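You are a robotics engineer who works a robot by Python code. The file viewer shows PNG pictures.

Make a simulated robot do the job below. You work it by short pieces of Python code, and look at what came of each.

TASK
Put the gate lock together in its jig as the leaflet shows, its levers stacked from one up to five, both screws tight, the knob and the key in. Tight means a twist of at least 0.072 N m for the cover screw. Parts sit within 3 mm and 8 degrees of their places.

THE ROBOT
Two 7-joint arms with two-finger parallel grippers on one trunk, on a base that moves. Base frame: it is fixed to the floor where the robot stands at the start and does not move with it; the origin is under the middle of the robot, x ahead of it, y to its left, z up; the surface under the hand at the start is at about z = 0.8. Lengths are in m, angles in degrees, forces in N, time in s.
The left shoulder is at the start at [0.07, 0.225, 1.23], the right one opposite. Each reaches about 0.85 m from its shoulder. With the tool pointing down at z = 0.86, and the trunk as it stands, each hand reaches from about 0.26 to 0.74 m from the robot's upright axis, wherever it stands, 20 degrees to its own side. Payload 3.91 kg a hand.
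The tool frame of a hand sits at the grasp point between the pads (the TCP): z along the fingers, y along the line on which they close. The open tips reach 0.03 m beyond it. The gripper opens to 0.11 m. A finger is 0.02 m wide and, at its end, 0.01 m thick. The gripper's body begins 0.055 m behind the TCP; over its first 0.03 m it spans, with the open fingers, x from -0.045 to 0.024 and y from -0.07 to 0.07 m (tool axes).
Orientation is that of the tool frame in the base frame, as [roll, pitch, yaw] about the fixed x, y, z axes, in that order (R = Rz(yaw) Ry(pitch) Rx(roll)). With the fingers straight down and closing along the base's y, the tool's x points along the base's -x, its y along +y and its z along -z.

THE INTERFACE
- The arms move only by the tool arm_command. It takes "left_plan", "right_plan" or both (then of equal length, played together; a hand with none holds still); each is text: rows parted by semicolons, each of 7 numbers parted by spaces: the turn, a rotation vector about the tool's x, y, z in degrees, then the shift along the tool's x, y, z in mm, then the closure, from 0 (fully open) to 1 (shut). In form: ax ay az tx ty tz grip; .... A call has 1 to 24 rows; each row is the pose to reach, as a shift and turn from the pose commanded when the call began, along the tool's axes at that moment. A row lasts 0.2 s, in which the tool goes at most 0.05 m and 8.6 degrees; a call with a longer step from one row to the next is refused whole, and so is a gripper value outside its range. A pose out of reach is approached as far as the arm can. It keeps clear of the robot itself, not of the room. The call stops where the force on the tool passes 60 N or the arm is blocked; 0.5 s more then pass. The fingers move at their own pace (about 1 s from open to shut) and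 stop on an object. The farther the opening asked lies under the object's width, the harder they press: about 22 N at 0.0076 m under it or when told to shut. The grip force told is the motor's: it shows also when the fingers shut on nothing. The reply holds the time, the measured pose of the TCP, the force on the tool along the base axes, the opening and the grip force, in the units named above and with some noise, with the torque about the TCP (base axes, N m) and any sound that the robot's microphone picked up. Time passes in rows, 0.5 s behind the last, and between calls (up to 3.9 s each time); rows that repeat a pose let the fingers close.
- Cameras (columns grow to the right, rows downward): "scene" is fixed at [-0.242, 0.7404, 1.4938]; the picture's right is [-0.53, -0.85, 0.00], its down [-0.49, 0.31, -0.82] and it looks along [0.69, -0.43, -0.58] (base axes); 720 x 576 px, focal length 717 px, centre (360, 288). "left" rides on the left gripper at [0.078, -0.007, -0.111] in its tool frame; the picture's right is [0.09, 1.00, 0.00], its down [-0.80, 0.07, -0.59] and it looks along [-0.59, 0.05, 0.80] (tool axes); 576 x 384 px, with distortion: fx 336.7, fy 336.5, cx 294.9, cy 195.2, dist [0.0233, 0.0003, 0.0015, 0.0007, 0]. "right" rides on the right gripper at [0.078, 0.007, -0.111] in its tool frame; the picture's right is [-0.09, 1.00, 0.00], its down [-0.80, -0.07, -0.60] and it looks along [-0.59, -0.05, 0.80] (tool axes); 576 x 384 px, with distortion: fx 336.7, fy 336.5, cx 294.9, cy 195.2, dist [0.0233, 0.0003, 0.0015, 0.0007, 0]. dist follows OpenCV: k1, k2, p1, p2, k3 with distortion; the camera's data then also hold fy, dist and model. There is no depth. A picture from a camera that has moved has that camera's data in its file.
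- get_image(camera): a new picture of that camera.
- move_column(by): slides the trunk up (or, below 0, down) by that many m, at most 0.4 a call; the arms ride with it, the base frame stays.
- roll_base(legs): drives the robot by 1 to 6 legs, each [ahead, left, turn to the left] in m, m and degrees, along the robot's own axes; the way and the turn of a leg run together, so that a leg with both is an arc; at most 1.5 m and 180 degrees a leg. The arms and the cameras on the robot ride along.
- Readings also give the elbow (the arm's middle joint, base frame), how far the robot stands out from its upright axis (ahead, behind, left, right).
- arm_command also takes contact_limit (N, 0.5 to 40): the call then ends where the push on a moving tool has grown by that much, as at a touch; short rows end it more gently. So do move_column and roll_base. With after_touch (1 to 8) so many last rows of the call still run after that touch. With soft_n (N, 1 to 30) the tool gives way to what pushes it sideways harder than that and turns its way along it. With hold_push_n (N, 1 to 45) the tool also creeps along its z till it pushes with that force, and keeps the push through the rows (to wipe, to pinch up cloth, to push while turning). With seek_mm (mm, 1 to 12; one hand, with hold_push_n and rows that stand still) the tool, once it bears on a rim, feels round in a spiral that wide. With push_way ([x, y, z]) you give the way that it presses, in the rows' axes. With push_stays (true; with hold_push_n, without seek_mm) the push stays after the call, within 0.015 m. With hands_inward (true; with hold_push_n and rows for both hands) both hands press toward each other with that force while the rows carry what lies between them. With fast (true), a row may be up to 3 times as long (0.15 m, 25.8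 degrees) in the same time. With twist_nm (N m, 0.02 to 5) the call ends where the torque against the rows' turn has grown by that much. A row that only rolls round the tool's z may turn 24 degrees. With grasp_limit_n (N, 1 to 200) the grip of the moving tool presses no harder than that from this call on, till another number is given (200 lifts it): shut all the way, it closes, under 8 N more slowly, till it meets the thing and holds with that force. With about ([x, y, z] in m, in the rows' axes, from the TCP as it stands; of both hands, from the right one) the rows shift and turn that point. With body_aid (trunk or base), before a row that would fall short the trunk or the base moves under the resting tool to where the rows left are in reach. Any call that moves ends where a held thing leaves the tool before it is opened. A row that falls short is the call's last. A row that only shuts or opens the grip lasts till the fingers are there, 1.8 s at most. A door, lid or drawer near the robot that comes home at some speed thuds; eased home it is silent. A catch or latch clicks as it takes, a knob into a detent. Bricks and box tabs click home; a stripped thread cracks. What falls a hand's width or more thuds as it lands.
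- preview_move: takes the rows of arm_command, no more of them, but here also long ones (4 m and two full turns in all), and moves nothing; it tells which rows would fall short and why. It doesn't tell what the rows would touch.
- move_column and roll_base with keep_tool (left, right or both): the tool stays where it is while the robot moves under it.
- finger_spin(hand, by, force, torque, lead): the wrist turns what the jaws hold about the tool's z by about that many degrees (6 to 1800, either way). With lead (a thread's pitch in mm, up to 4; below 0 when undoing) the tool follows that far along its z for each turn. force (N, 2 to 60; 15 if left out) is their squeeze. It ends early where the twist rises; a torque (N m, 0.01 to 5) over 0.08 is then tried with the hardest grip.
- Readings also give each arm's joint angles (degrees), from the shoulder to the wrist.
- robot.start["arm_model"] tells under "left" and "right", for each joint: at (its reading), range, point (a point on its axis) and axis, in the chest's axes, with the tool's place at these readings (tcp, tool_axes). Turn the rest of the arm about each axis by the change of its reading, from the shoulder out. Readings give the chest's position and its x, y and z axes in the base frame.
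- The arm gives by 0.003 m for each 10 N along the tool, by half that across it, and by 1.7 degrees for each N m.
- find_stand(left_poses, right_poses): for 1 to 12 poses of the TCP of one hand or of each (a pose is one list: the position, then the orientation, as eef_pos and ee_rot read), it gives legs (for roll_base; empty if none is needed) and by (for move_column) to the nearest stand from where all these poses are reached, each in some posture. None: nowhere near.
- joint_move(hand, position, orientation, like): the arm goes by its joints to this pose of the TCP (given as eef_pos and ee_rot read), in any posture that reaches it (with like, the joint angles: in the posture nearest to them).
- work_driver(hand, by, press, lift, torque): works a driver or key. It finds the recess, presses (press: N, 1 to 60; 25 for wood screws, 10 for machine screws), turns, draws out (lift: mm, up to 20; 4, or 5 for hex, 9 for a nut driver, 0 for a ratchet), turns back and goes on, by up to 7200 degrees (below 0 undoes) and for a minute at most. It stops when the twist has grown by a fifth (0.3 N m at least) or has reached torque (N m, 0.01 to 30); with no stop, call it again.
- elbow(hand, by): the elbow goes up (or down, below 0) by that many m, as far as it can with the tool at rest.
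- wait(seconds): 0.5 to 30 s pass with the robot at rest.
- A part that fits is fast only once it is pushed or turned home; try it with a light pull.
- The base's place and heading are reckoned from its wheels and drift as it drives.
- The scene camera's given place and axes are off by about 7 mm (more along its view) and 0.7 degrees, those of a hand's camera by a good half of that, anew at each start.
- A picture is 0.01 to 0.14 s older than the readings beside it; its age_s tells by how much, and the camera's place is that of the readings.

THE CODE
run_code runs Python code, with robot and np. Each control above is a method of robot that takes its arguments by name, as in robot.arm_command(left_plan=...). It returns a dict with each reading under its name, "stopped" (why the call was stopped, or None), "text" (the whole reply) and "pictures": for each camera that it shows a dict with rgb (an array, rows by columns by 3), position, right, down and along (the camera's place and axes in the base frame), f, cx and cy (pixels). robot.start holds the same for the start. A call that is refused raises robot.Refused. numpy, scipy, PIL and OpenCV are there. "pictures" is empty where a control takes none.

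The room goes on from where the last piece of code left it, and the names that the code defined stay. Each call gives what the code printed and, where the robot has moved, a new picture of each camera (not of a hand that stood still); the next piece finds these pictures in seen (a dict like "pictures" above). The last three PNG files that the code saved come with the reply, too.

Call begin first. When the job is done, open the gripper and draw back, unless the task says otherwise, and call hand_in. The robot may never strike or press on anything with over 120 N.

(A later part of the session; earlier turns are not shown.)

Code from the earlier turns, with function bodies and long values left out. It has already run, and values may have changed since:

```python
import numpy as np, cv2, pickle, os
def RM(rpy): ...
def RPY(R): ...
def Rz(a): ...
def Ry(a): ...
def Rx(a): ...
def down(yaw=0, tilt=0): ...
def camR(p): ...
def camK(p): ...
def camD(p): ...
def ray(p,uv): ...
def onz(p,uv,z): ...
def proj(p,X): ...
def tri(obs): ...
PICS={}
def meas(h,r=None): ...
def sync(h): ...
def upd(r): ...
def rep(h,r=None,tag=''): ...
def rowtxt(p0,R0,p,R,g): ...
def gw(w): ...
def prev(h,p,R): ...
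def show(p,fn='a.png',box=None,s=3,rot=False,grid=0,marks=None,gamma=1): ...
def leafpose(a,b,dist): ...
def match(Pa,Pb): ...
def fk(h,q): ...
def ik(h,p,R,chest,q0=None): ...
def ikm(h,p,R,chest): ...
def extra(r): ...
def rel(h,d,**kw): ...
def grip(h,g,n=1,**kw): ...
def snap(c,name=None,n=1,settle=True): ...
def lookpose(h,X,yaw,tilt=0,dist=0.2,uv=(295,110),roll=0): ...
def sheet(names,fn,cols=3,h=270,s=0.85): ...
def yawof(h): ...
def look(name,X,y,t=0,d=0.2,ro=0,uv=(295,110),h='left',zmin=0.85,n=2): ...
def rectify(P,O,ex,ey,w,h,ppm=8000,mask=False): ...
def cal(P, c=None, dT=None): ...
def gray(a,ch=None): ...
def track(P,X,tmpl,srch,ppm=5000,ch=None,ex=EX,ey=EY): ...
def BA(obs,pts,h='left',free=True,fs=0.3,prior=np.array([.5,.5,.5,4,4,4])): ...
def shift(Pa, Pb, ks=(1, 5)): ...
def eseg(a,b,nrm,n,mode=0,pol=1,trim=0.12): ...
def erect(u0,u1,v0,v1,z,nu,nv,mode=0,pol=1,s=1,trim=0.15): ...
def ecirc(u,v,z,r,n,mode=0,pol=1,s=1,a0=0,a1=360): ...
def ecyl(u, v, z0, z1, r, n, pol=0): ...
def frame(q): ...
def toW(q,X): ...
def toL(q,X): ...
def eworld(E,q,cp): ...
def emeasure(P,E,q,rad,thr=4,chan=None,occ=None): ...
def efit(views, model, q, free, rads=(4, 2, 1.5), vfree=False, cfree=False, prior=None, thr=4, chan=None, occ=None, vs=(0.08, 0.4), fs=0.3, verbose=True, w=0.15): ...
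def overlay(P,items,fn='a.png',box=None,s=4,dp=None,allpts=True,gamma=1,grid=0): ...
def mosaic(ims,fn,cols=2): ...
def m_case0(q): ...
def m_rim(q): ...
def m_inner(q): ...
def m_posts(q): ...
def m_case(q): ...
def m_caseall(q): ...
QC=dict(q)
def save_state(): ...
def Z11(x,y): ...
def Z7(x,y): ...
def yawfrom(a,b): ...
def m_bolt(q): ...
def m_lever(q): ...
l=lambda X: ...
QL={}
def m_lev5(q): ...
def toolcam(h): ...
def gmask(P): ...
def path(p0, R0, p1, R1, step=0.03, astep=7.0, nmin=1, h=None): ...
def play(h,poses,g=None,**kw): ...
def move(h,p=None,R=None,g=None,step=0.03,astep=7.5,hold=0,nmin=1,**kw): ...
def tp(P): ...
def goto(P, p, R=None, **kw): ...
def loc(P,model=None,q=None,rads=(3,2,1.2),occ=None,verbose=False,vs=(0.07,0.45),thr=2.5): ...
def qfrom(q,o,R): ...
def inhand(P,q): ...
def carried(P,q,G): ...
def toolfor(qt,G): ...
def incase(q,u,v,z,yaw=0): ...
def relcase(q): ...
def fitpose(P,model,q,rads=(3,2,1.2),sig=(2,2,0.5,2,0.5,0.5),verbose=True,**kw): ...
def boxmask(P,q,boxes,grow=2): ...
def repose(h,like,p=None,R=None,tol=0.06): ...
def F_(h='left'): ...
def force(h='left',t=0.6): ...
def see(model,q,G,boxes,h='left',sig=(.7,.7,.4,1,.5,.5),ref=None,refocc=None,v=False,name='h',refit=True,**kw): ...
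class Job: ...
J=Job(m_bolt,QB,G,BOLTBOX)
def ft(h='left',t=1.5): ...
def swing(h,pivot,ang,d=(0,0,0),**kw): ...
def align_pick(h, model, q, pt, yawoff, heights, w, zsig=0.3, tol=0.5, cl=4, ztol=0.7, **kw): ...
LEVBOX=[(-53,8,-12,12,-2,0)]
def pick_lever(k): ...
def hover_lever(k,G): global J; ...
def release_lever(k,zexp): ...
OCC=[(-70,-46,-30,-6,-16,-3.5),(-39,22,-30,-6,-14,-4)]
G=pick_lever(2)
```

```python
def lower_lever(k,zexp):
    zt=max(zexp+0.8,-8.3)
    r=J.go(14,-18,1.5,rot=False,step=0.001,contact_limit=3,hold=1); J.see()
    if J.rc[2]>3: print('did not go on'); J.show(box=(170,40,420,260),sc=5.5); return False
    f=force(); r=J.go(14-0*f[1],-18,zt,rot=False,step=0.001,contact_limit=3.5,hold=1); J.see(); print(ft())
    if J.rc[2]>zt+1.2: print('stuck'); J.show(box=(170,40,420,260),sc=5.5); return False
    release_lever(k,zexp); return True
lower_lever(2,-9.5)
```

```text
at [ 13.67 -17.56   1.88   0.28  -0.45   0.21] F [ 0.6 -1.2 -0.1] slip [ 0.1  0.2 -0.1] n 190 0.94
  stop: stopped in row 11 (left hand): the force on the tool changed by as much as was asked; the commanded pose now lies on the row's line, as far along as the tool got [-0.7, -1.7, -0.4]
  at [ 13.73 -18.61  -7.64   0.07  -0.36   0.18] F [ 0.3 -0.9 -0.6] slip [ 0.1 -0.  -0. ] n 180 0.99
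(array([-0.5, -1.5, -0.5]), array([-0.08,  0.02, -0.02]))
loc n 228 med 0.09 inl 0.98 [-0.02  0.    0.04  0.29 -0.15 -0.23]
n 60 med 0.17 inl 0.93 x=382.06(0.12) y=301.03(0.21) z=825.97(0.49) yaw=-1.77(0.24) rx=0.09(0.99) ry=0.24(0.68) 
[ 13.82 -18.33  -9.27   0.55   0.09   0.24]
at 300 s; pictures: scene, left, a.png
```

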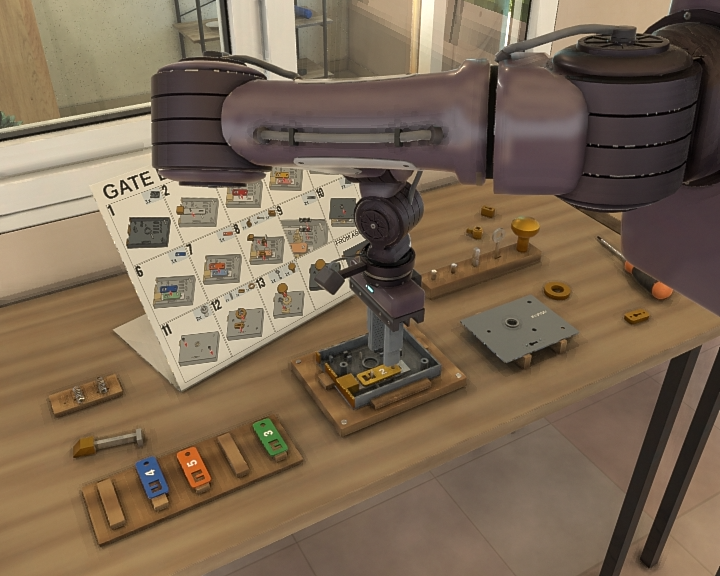

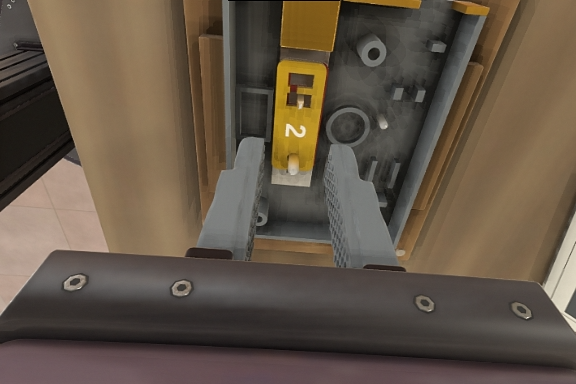

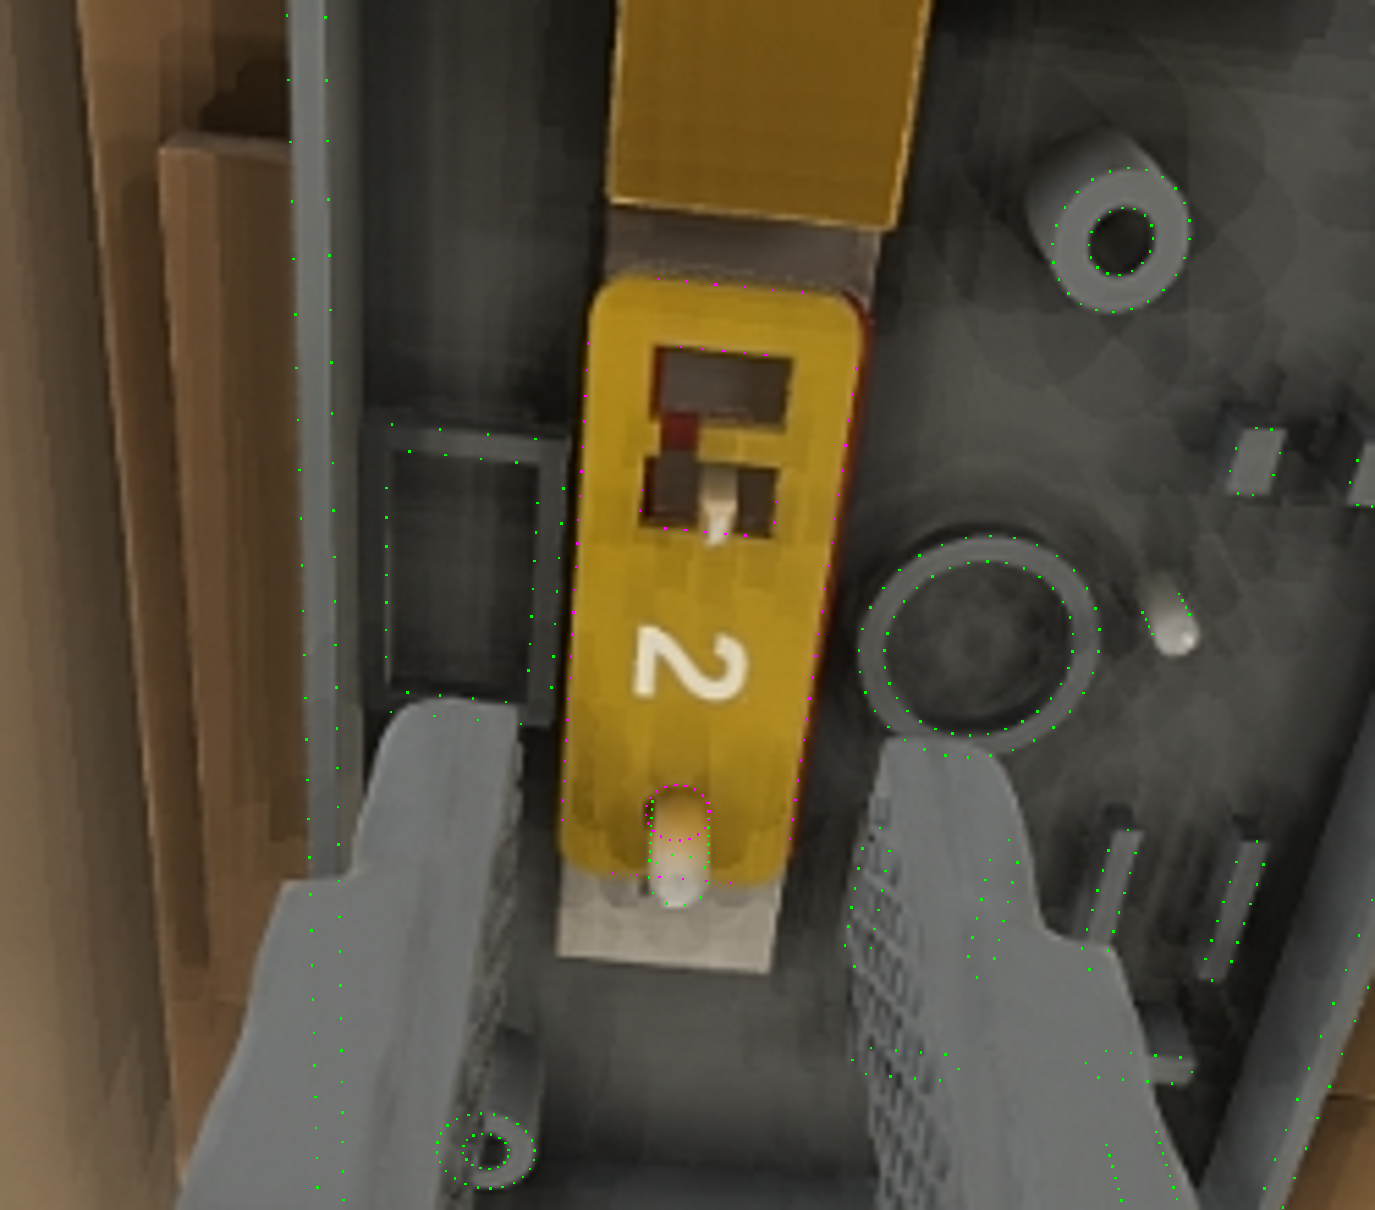

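```python
def lower_lever(k,zexp):
    zt=max(zexp+1.8,-8.3)
    r=J.go(14,-18,1.5,rot=False,step=0.001,contact_limit=3,hold=1); J.see()
    if J.rc[2]>3: print('did not go on'); J.show(box=(170,40,420,260),sc=5.5); return False
    r=J.go(14,-18,zt,rot=False,step=0.001,contact_limit=3.5,hold=1); J.see(); print(ft())
    if J.rc[2]>zt+1.2: print('stuck'); J.show(box=(170,40,420,260),sc=5.5); return False
    release_lever(k,zexp); return True
rel('left',[0,0,0.03])
G=pick_lever(3)
if G is not None:
    hover_lever(3,G)
    if np.abs(J.rc[:2]-[14,-18]).max()<0.5: lower_lever(3,-7.3)
```

```text
tips [-1.34  0.16 20.14] yaw -0.31 obj 386.2 499.8 817.6 87.7 [ 0.8 -0.1 -1.1]
  tips [ 0.27 -0.22  8.29] yaw 0.19 obj 385.6 499.6 817.6 87.7 [-0.4  0.5  0.4]
  tips [0.59 1.01 0.26] yaw -0.27 obj 386.4 499.4 817.6 87.7 [ 0.1 -0.2 -0.6]
  tips [0.26 0.14 0.17] yaw 0.25 obj 385.8 499.3 817.5 87.6 [ 0.6 -0.1  0. ]
 left pos [0.3711, 0.4993, 0.8439] rot [179.6, 0.0, 177.9] F [-1.0, 0.3, 0.2] T [0.02, 0.0, 0.01] w 0.0228 gf 22.2 stop None {}
n 28 med 0.21 inl 0.93 x=386.12(0.23) y=500.10(0.24) z=870.14(0.28) yaw=87.67(0.37) rx=0.31(0.98) ry=-0.28(0.59) 
[-15.817   -0.1878  26.5241] [-15.4081  -0.1262  26.5927] [-15.5037  -0.0232  26.6919] [-0.1368 -0.1101  0.0041]
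 left pos [0.3703, 0.4991, 0.8972] rot [179.6, 0.0, 177.9] F [-0.4, 0.6, 0.0] T [0.03, -0.02, 0.05] w 0.0228 gf 22.3 stop None {}
  at [ 14.27 -17.88  14.14   0.16   0.2   -0.1 ] F [ 0.3  0.5 -0.5] slip [ 0.  -0.1 -0. ] n 203 0.99
  at [ 14.58 -17.58   9.87  -0.25  -0.34   0.23] F [-0.6 -0.4 -0.2] slip [ 0.  -0.1 -0.1] n 192 0.98
  at [ 13.59 -18.52   9.82  -0.36  -0.32   0.29] F [0.2 0.1 0.9] slip [-0.  -0.1 -0. ] n 197 0.96
  at [ 13.69 -17.68   8.95  -0.34  -0.32   0.26] F [ 0.7 -0.1  0. ] slip [ 0.  -0.1 -0.1] n 197 0.97
True
  at [ 14.05 -18.17   1.99  -0.25  -0.39   0.27] F [-0.6 -0.7 -0.3] slip [ 0.  -0.  -0.1] n 190 0.97
  at [ 14.32 -18.15  -4.52  -0.33  -0.34   0.26] F [ 0.3  0.4 -1.1] slip [-0.  -0.1 -0. ] n 187 0.97
(array([ 0.1, -0.3, -0.6]), array([0.01, 0.01, 0.  ]))
loc n 227 med 0.10 inl 1.00 [-0.06 -0.01  0.07  0.25 -0.07  0.54]
n 59 med 0.19 inl 0.78 x=382.19(0.13) y=300.99(0.22) z=828.65(0.48) yaw=-2.76(0.27) rx=0.14(0.97) ry=-0.06(0.66) 
[ 13.85 -18.2   -6.6   -0.44   0.14  -0.06]
at 330 s; pictures: scene, left, b.png, a.png
```

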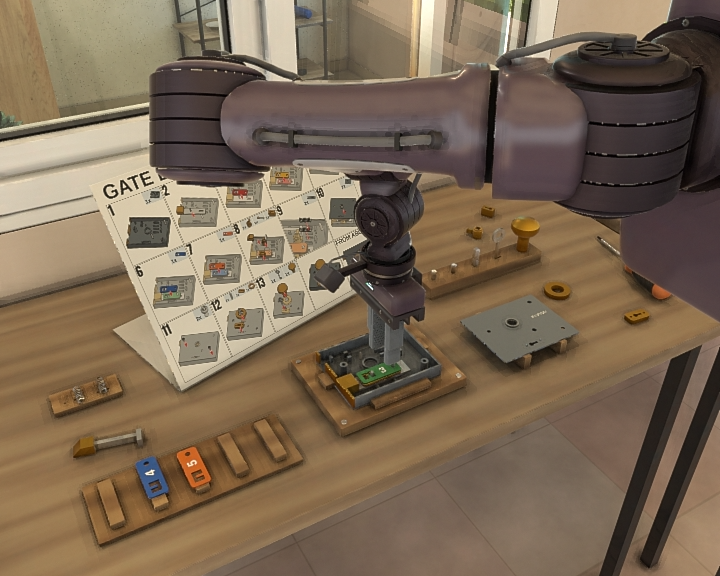

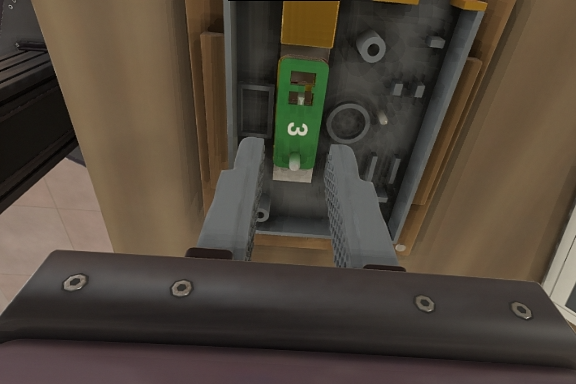

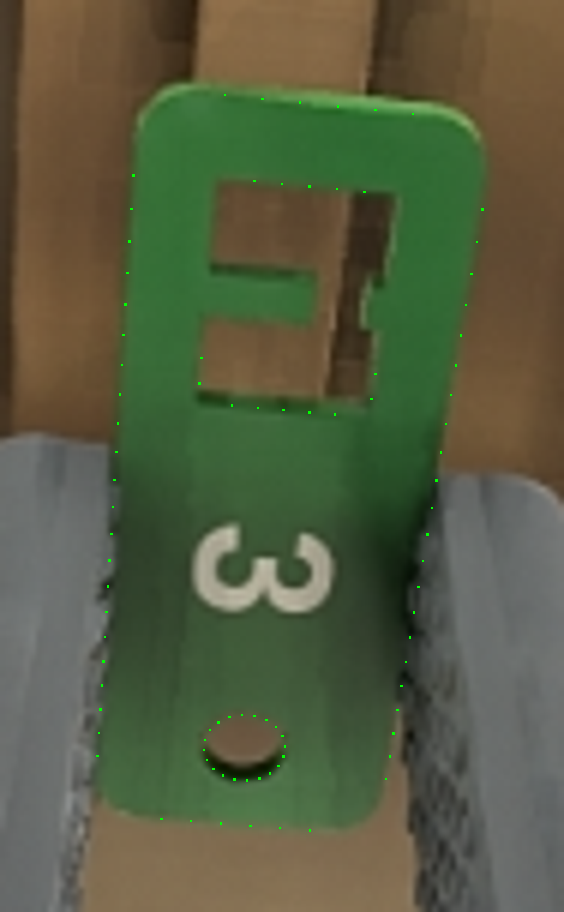

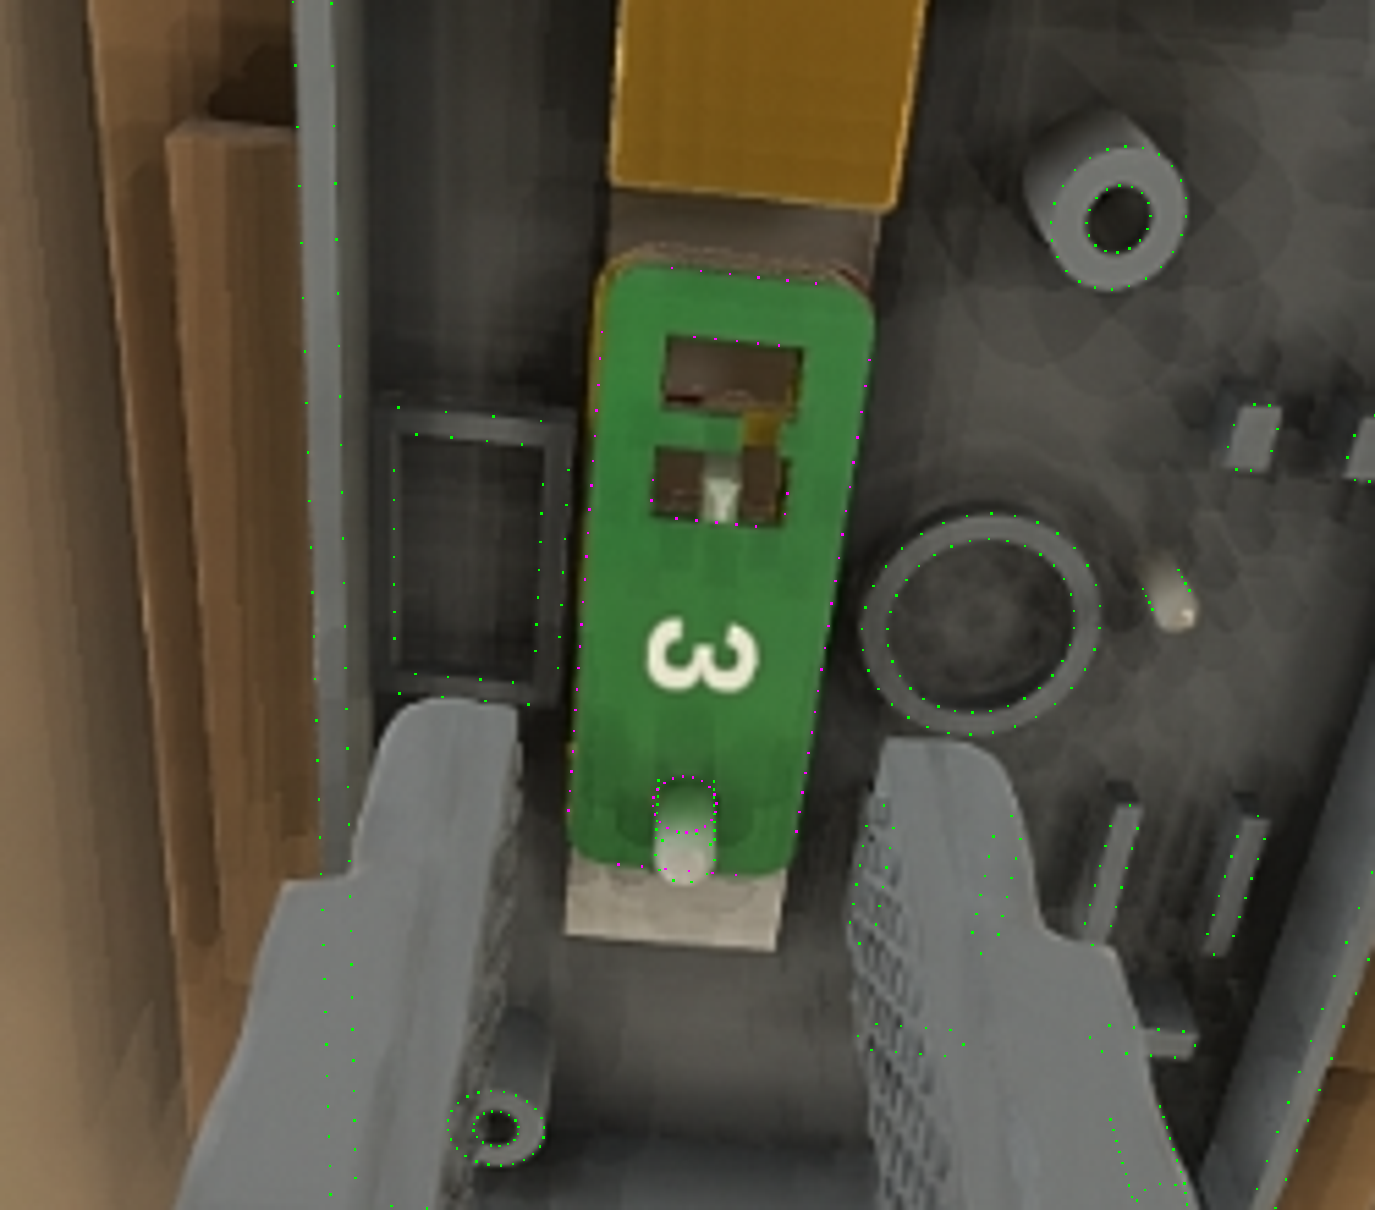

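```python
rel('left',[0,0,0.03])
G=pick_lever(4)
if G is not None:
    hover_lever(4,G)
    if np.abs(J.rc[:2]-[14,-18]).max()<0.5: lower_lever(4,-4.4)
```

```text
tips [ 0.6   1.06 20.72] yaw -0.24 obj 401.6 647.7 817.4 87.6 [ 0.4  0.  -0.6]
  tips [-0.74 -0.12  8.48] yaw 0.21 obj 402.5 647.1 817.6 87.7 [ 0.4  0.  -0.2]
  tips [ 0.67 -0.27 -0.78] yaw -0.08 obj 401.5 647.4 817.3 87.6 [0.7 0.  1. ]
  tips [-0.6  -0.09  1.3 ] yaw -0.09 obj 402.7 647.4 817.7 87.7 [0.1 0.1 0.6]
  tips [ 1.11 -0.31 -1.61] yaw -0.13 obj 401.7 646.3 817.4 87.7 [-0.7  0.2  0.1]
 left pos [0.3868, 0.649, 0.8423] rot [179.8, -0.3, 177.6] F [-0.5, 0.1, -0.2] T [-0.01, -0.01, 0.01] w 0.0231 gf 22.2 stop None {}
n 30 med 0.11 inl 0.9 x=400.43(0.24) y=646.07(0.17) z=869.00(0.28) yaw=87.68(0.32) rx=-0.03(0.96) ry=0.05(0.76) 
[-15.0227   0.2585  24.7148] [-15.1284  -0.0928  24.8001] [-14.8973  -0.1196  24.8495] [-0.0043  0.0356 -0.0402]
 left pos [0.3859, 0.646, 0.8938] rot [179.8, -0.3, 177.6] F [0.6, 1.1, -0.5] T [-0.02, 0.03, 0.03] w 0.0231 gf 22.1 stop None {}
  at [ 13.71 -16.17  14.09  -0.3    0.05  -0.11] F [-0.8  0.7 -0.2] slip [-0.2 -0.   0.1] n 196 0.97
  at [ 13.89 -17.71   9.37  -0.13   0.12  -0.08] F [ 0.5  0.5 -0.4] slip [-0.2  0.  -0. ] n 193 0.97
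True
  stop: stopped in row 4 (left hand): the force on the tool changed by as much as was asked; the commanded pose now lies on the row's line, as far along as the tool got [-0.7, 1.3, -0.3]
  at [ 14.37 -17.7    7.41  -0.09   0.05  -0.11] F [-0.3  0.7  0.4] slip [-0.2  0.  -0. ] n 187 0.98
did not go on
at 353 s; pictures: scene, left, b.png, a.png
```

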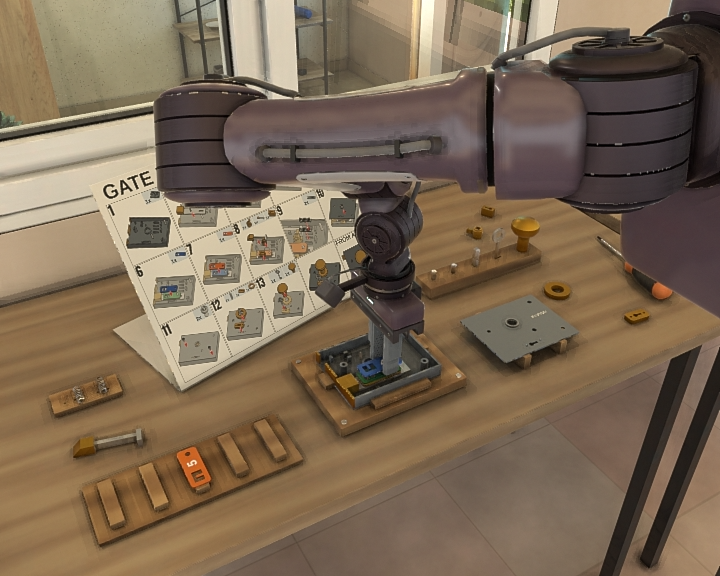

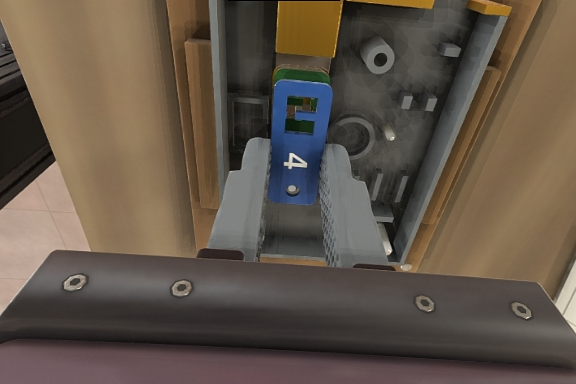

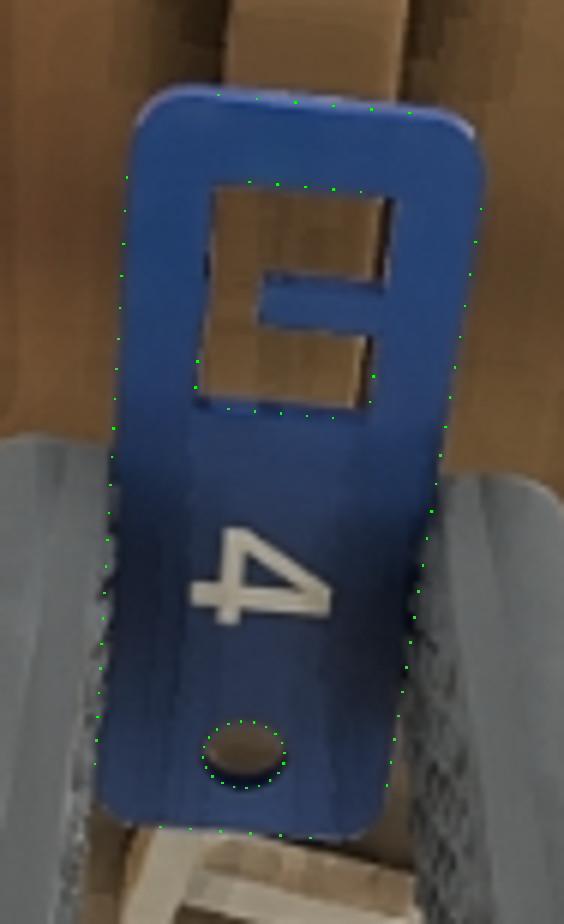

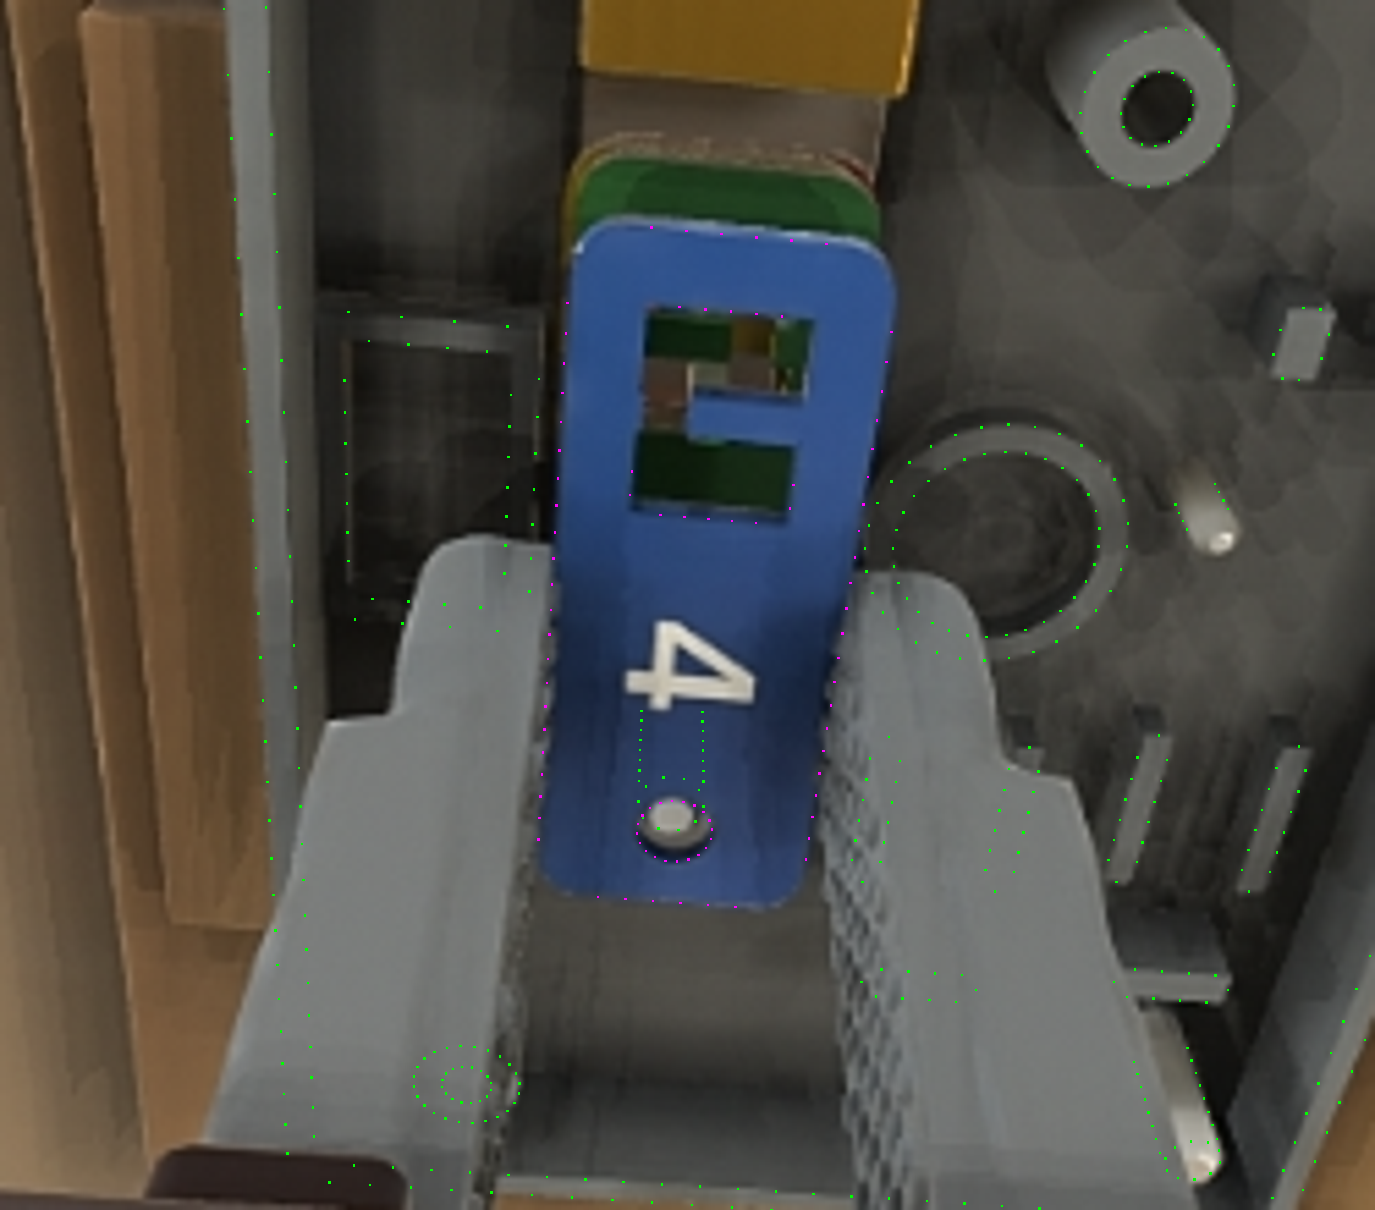

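```python
def lower_lever(k,zexp):
    tip=30-J.G[0][2]*1000
    zt=max(zexp-2.4+tip+0.6,-8.3)
    for i in range(4):
        r=J.go(13.9,-18.1,2.5,rot=False,step=0.001,contact_limit=3.5,hold=1); J.see()
        if J.rc[2]<4: break
    else: print('did not go on'); J.show(box=(170,40,420,260),sc=5.5); return False
    r=J.go(13.9,-18.1,zt,rot=False,step=0.001,contact_limit=3.5,hold=1); J.see(); print(zt,ft())
    if J.rc[2]>zt+1.2: print('stuck'); J.show(box=(170,40,420,260),sc=5.5); return False
    release_lever(k,zexp); return True
lower_lever(4,-4.2)
```

```text
stop: stopped in row 3 (left hand): the force on the tool changed by as much as was asked; the commanded pose now lies on the row's line, as far along as the tool got [-1.1, 2.0, -1.6]
  at [ 14.19 -17.51   6.25   0.03   0.08  -0.07] F [ 0.1  2.1 -0.7] slip [-0.2  0.2  0. ] n 191 0.98
  at [ 13.8  -17.64   3.22  -0.23   0.03   0.  ] F [-0.4  0.7  0.1] slip [-0.1  0.   0.1] n 191 0.97
  at [ 13.71 -18.48  -1.27  -0.26   0.09  -0.05] F [-0.3 -0.4  0.2] slip [-0.2 -0.1 -0. ] n 187 0.97
-0.8495343901448283 (array([0.6, 1.1, 0.2]), array([-0.01,  0.02, -0.01]))
loc n 225 med 0.08 inl 0.98 [-0.    0.    0.02  0.12 -0.13 -0.22]
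n 62 med 0.22 inl 0.87 x=382.19(0.12) y=301.16(0.21) z=831.24(0.45) yaw=-2.22(0.25) rx=0.12(0.97) ry=-0.10(0.63) 
[ 13.68 -18.22  -4.     0.1    0.12  -0.1 ]
at 363 s; pictures: scene, left, a.png
```

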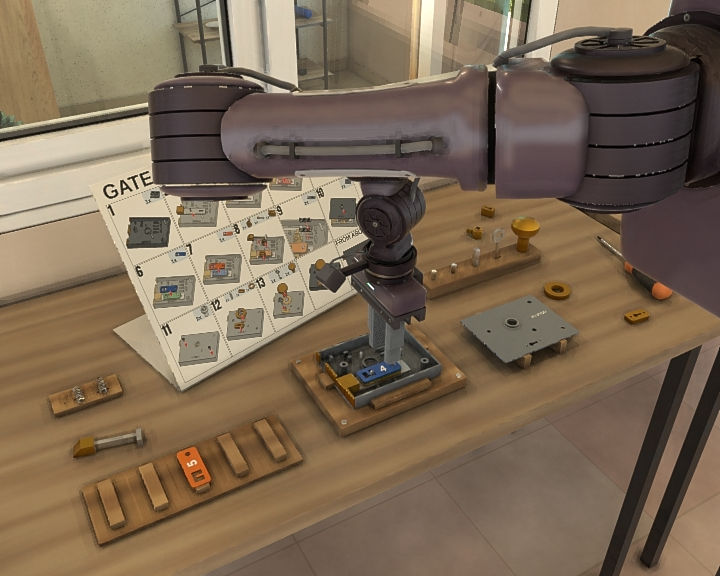

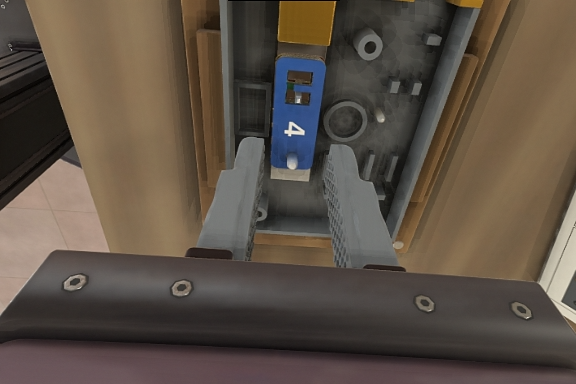

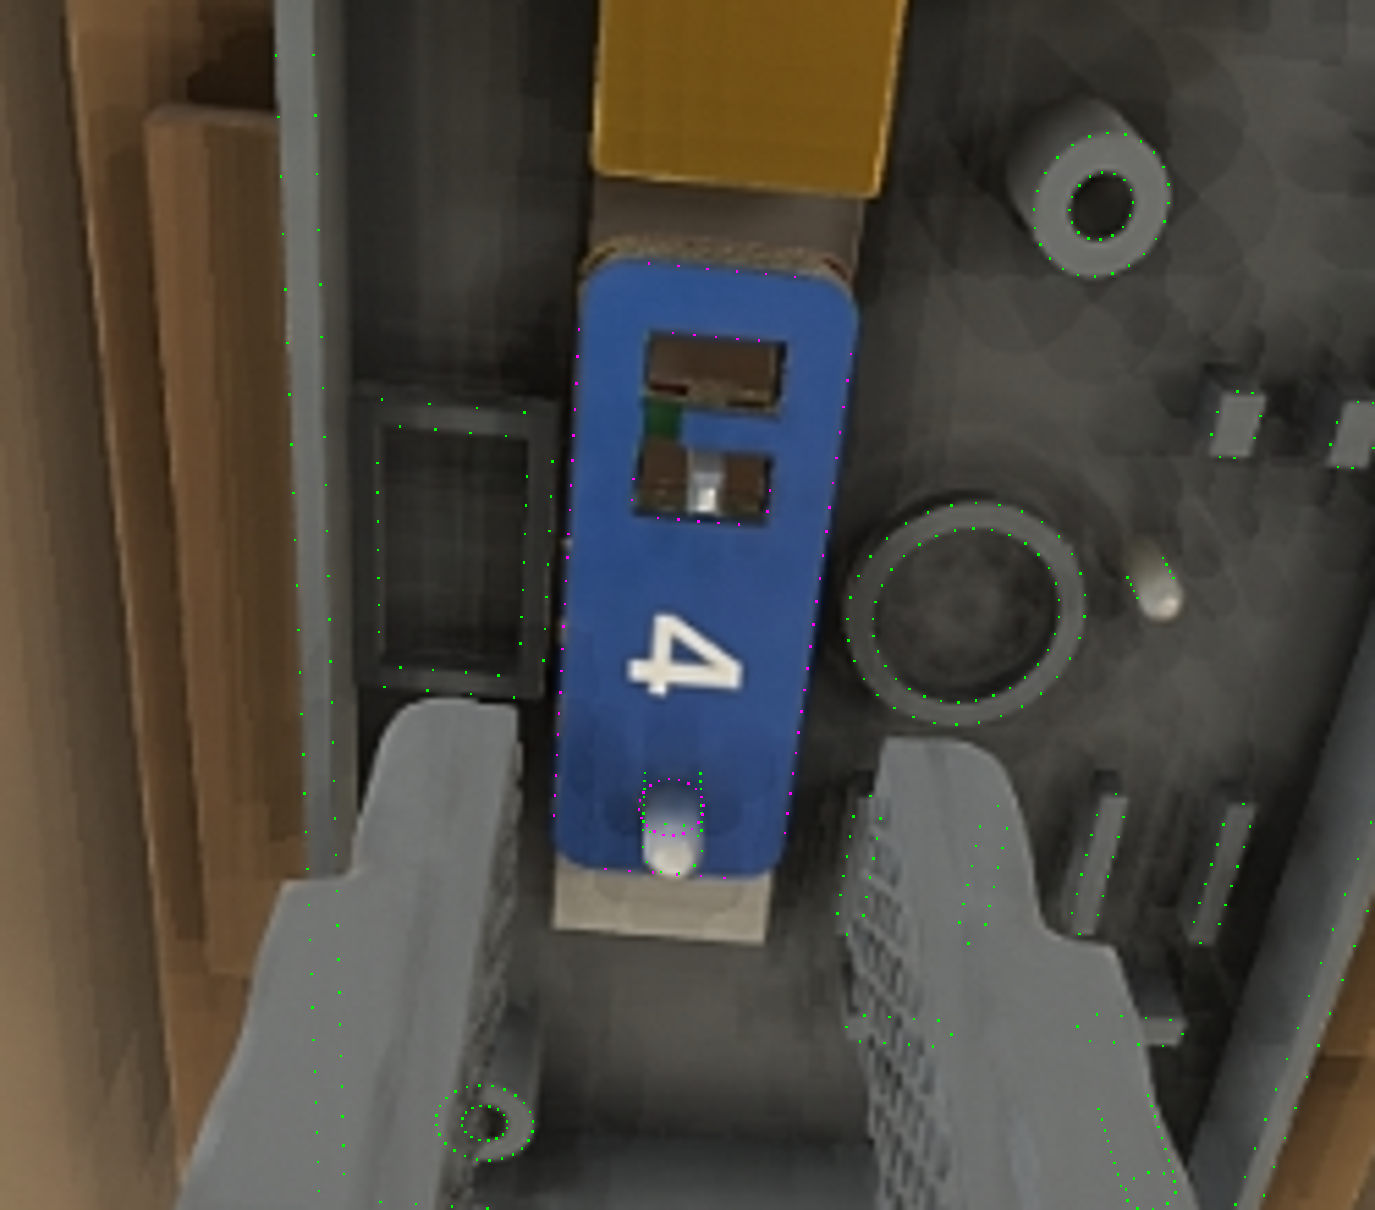

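```python
rel('left',[0,0,0.03])
G=pick_lever(5)
if G is not None:
    hover_lever(5,G)
    if np.abs(J.rc[:2]-[14,-18]).max()<0.5: lower_lever(5,-1.7)
```

```text
tips [-0.25 -0.05 19.91] yaw 0.05 obj 390.4 599.3 817.7 87.6 [-0.3 -0.3 -0.5]
  tips [ 0.84 -0.59  8.02] yaw 0.07 obj 389.8 599.7 817.7 87.6 [0.  0.6 0.2]
  tips [-1.   -0.12 -0.47] yaw 0.07 obj 389.3 599.6 817.6 87.6 [0.5 0.6 1.3]
  tips [ 0.6  -0.3   0.24] yaw 0.01 obj 390.5 599.8 817.5 87.8 [ 0.  -0.4 -0.3]
  tips [ 0.05  0.02 -0.  ] yaw 0.04 obj 390.1 599.8 817.5 87.6 [-0.3 -0.1  0.5]
 left pos [0.3751, 0.6006, 0.8443] rot [-179.5, -0.1, 177.7] F [0.1, -0.2, 0.8] T [-0.02, 0.06, 0.01] w 0.023 gf 22.2 stop None {}
n 32 med 0.11 inl 0.94 x=390.12(0.22) y=599.53(0.19) z=871.18(0.27) yaw=87.58(0.30) rx=-0.13(0.98) ry=0.27(0.57) 
[-15.9905   0.1514  26.3751] [-16.079  -0.129  26.43 ] [-16.0214  -0.1388  26.5435] [-0.1187  0.1789 -0.0171]
 left pos [0.3745, 0.6006, 0.8975] rot [-179.5, -0.1, 177.7] F [-0.1, 1.1, -0.9] T [0.02, 0.01, -0.05] w 0.023 gf 22.3 stop None {}
  at [ 12.92 -18.    12.4    0.03   0.14   0.07] F [ 0.  -0.9 -0.5] slip [-0.1  0.1 -0. ] n 198 0.96
  at [ 13.41 -18.49   9.46  -0.03   0.18   0.02] F [ 0.  -0.2 -0.7] slip [-0.1  0.   0. ] n 194 0.96
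  at [ 13.46 -17.59   9.61   0.03   0.17   0.08] F [ 0.2  0.5 -0.5] slip [-0.1  0.  -0. ] n 192 0.97
  at [ 14.36 -18.44   9.73   0.09   0.18   0.03] F [ 0.8  0.4 -0.9] slip [-0.2  0.1 -0. ] n 198 0.95
  at [ 14.4  -17.59   9.82   0.06   0.21   0.09] F [ 0.5  0.4 -0.6] slip [-0.1  0.1 -0. ] n 194 0.98
  at [ 13.49 -17.69   8.87  -0.01   0.21   0.08] F [ 0.1  0.9 -0.2] slip [-0.1  0.  -0. ] n 193 0.99
  at [ 13.9  -18.12   9.99   0.04   0.16   0.06] F [ 0.5 -0.6 -0.4] slip [-0.1  0.  -0. ] n 198 0.95
False
  at [ 13.77 -18.59   2.62  -0.12   0.18   0.05] F [ 0.  -0.7 -0.5] slip [-0.1 -0.1 -0. ] n 192 0.97
  at [ 13.85 -17.6   -0.77   0.03  -0.03   0.03] F [-0.4  0.3  0. ] slip [-0.1  0.  -0. ] n 192 0.98
-0.04354366484611172 (array([-0.1,  0.3,  0.9]), array([0.03, 0.03, 0.02]))
loc n 234 med 0.09 inl 1.00 [ 0.03 -0.02 -0.02  0.4   0.51  0.15]
n 67 med 0.12 inl 0.88 x=382.70(0.10) y=300.68(0.20) z=834.70(0.46) yaw=-2.44(0.21) rx=-0.07(0.98) ry=-0.06(0.62) 
[ 14.14 -17.69  -0.55  -0.12  -0.07  -0.06]
at 397 s; pictures: scene, left, b.png, a.png
```

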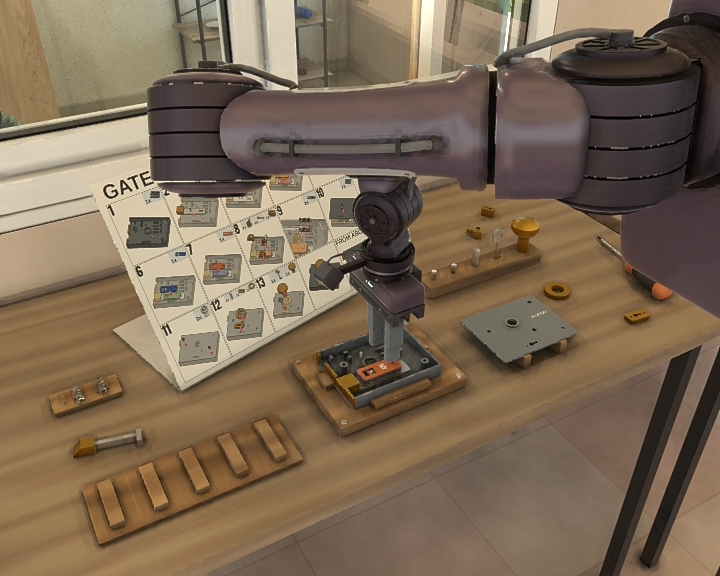

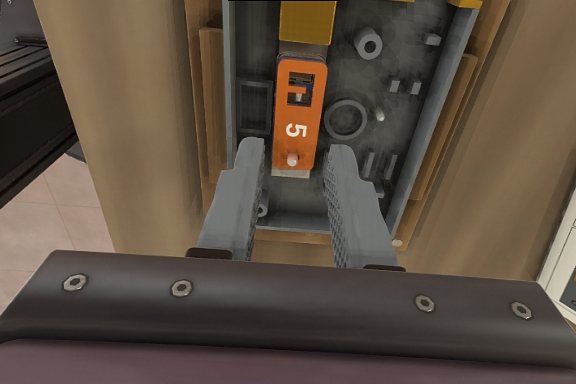

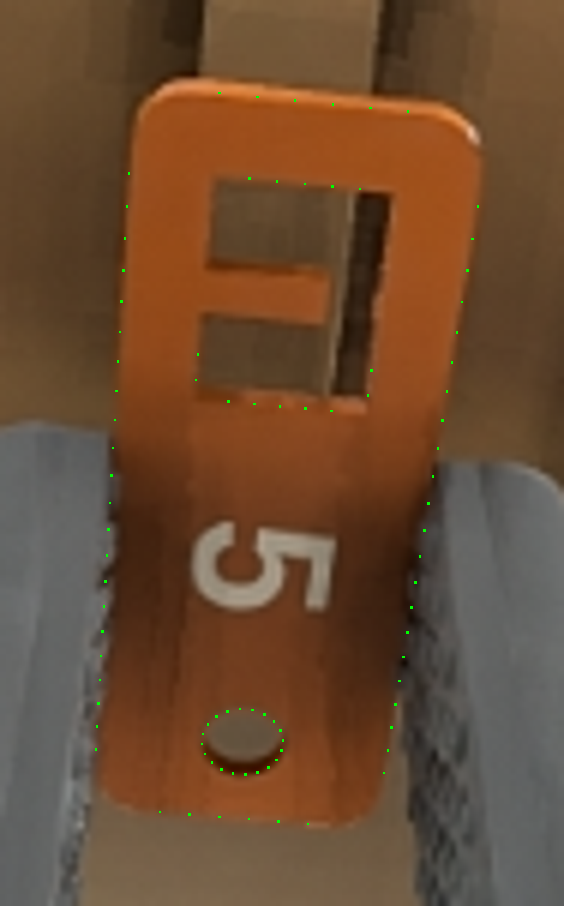

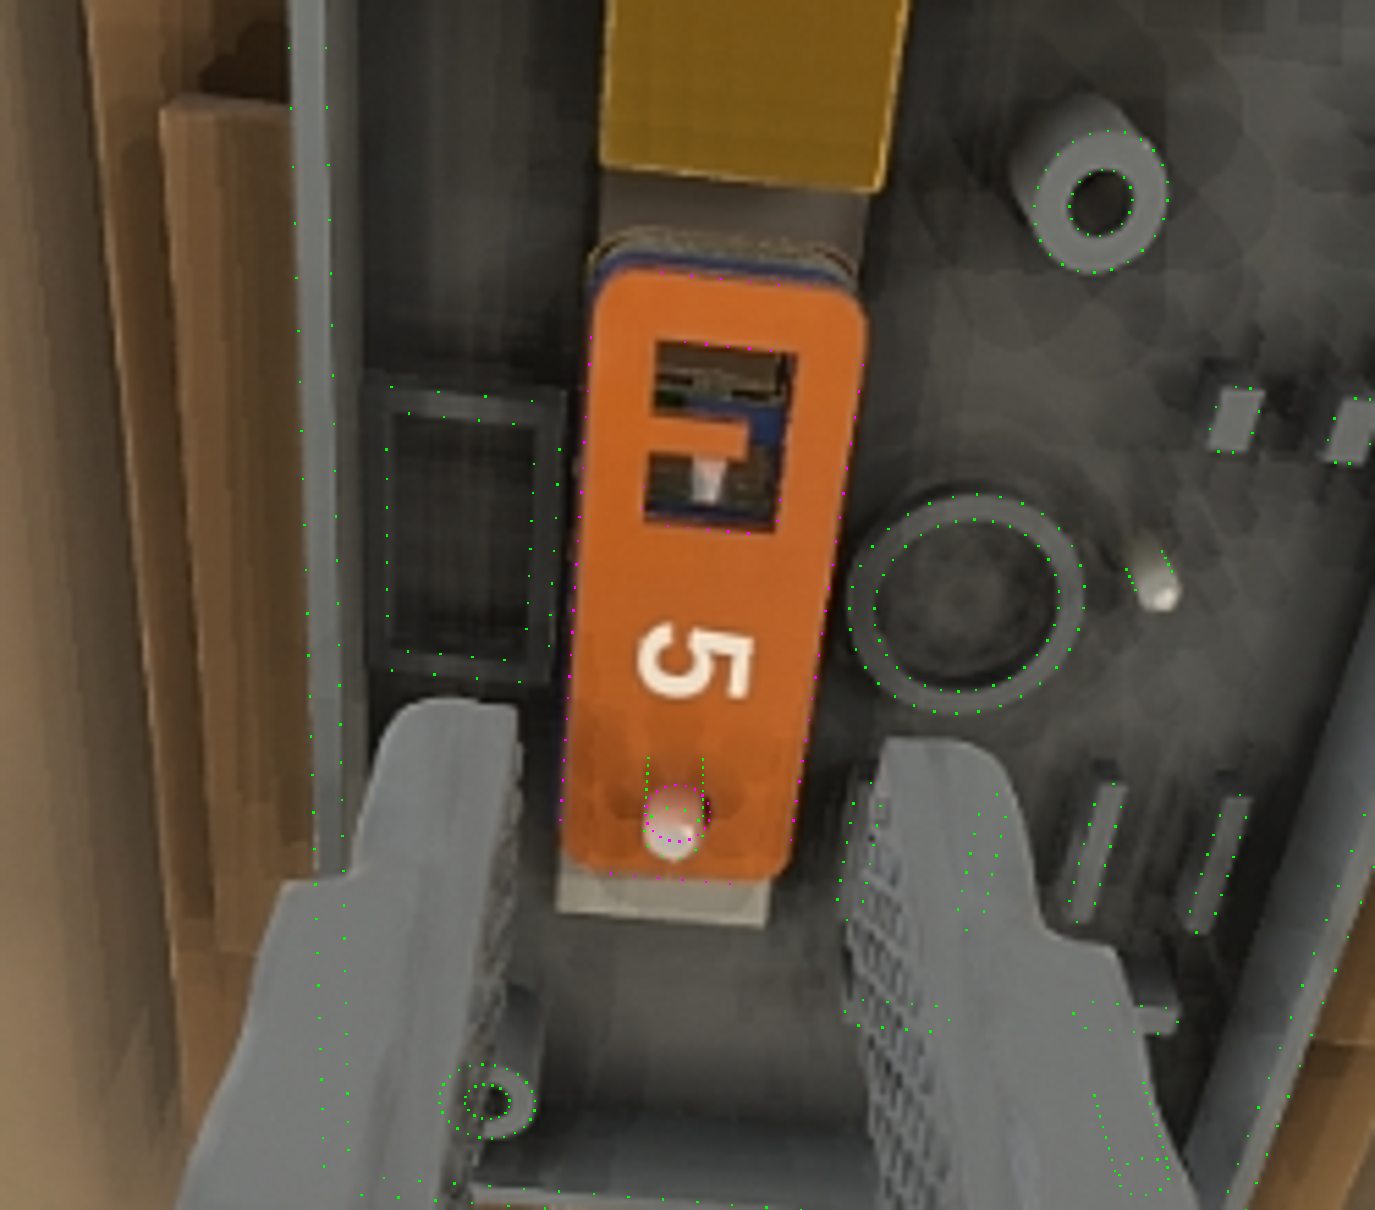

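```python
OCC=[(-70,-46,-30,-6,-16,-3.5),(-39,22,-30,-6,-14,-1)]
rel('left',[0,0,0.03],g=0.0)
vs=[]
for i,(y,t) in enumerate([(-180,-10),(0,-10)]):
    P=look('k%d'%(2+i),toW(QC,[-8,-18,-5]),y,t,0.18,uv=(295,130),zmin=0.855); loc(P,occ=lambda P_,q_:boxmask(P,QC,OCC),verbose=True); vs.append(P)
q=fitpose(vs,m_lever,incase(QL[5],14,-18,-1),sig=(.5,.5,1,3,1,1)); print(relcase(q))
mosaic([overlay(P,[(m_lever,q)],None,(170,60,420,190),5.5) for P in vs],'a.png',1)
LT=np.array([0.485,0.68,0.805])
move('left',[0.42,0.55,0.92])
for i,(y,t,d,ro) in enumerate([(0,0,.2,0),(0,12,.2,0),(-50,5,.2,0),(-90,10,.2,0),(-135,15,.2,0),(-180,15,.2,0)]):
    look('a%d'%i,LT,y,t,d,ro,uv=(295,100),zmin=0.85)
mosaic([show(PICS['a%d'%i],None,(180,0,420,190),3.1,grid=20) for i in range(6) if 'a%d'%i in PICS],'b.png')
```

```text
k2 [0.3911 0.3227 0.8863] [88.8, 42.7, -118.3, 103.4, -66.9, 1.3, -30.6] [0.0021, 0.1198, 1.2979]
loc n 251 med 0.08 inl 1.00 [ 0.04 -0.    0.04 -0.29  0.15 -0.58]
k3 [0.3755 0.323  0.8863] [70.9, 56.6, -100.7, 119.4, -65.2, -30.8, 147.2] [0.0019, 0.1199, 1.2979]
loc n 272 med 0.11 inl 0.99 [ 0.03 -0.03  0.06  0.63  0.59 -0.32]
n 90 med 0.12 inl 0.97 x=382.82(0.14) y=300.48(0.08) z=833.87(0.15) yaw=-2.28(0.26) rx=-0.13(0.62) ry=0.01(0.32) 
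[ 14.33 -17.55  -1.38   0.04  -0.13   0.01]
a0 [0.4931 0.6807 0.8813] [76.4, 57.6, -104.1, 46.4, -65.8, 12.0, 82.4] [0.0014, 0.1203, 1.299]
OFF by 0.0053 0.45 [75.0, 31.4, -147.0, 13.7, -63.8, 54.7, 87.9]
a1 [0.5088 0.6807 0.8814] [75.0, 31.4, -146.9, 13.7, -63.8, 54.6, 88.0] [0.002, 0.12, 1.3018]
a2 [0.4951 0.6692 0.8808] [83.9, 52.1, -122.7, 48.2, -61.6, 17.1, 42.2] [0.0022, 0.12, 1.3055]
a3 [0.4857 0.6587 0.8813] [88.8, 59.4, -124.2, 65.1, -58.6, 3.8, 10.0] [0.0019, 0.1208, 1.3038]
a4 [0.466  0.6599 0.8816] [95.0, 71.6, -130.4, 81.3, -46.3, -5.9, -33.6] [0.0019, 0.1208, 1.3038]
a5 [0.4574 0.6793 0.8816] [97.0, 76.4, -134.1, 77.0, -38.9, 8.3, -84.6] [0.0018, 0.1209, 1.3038]
at 423 s; pictures: scene, left, a.png, b.png
```

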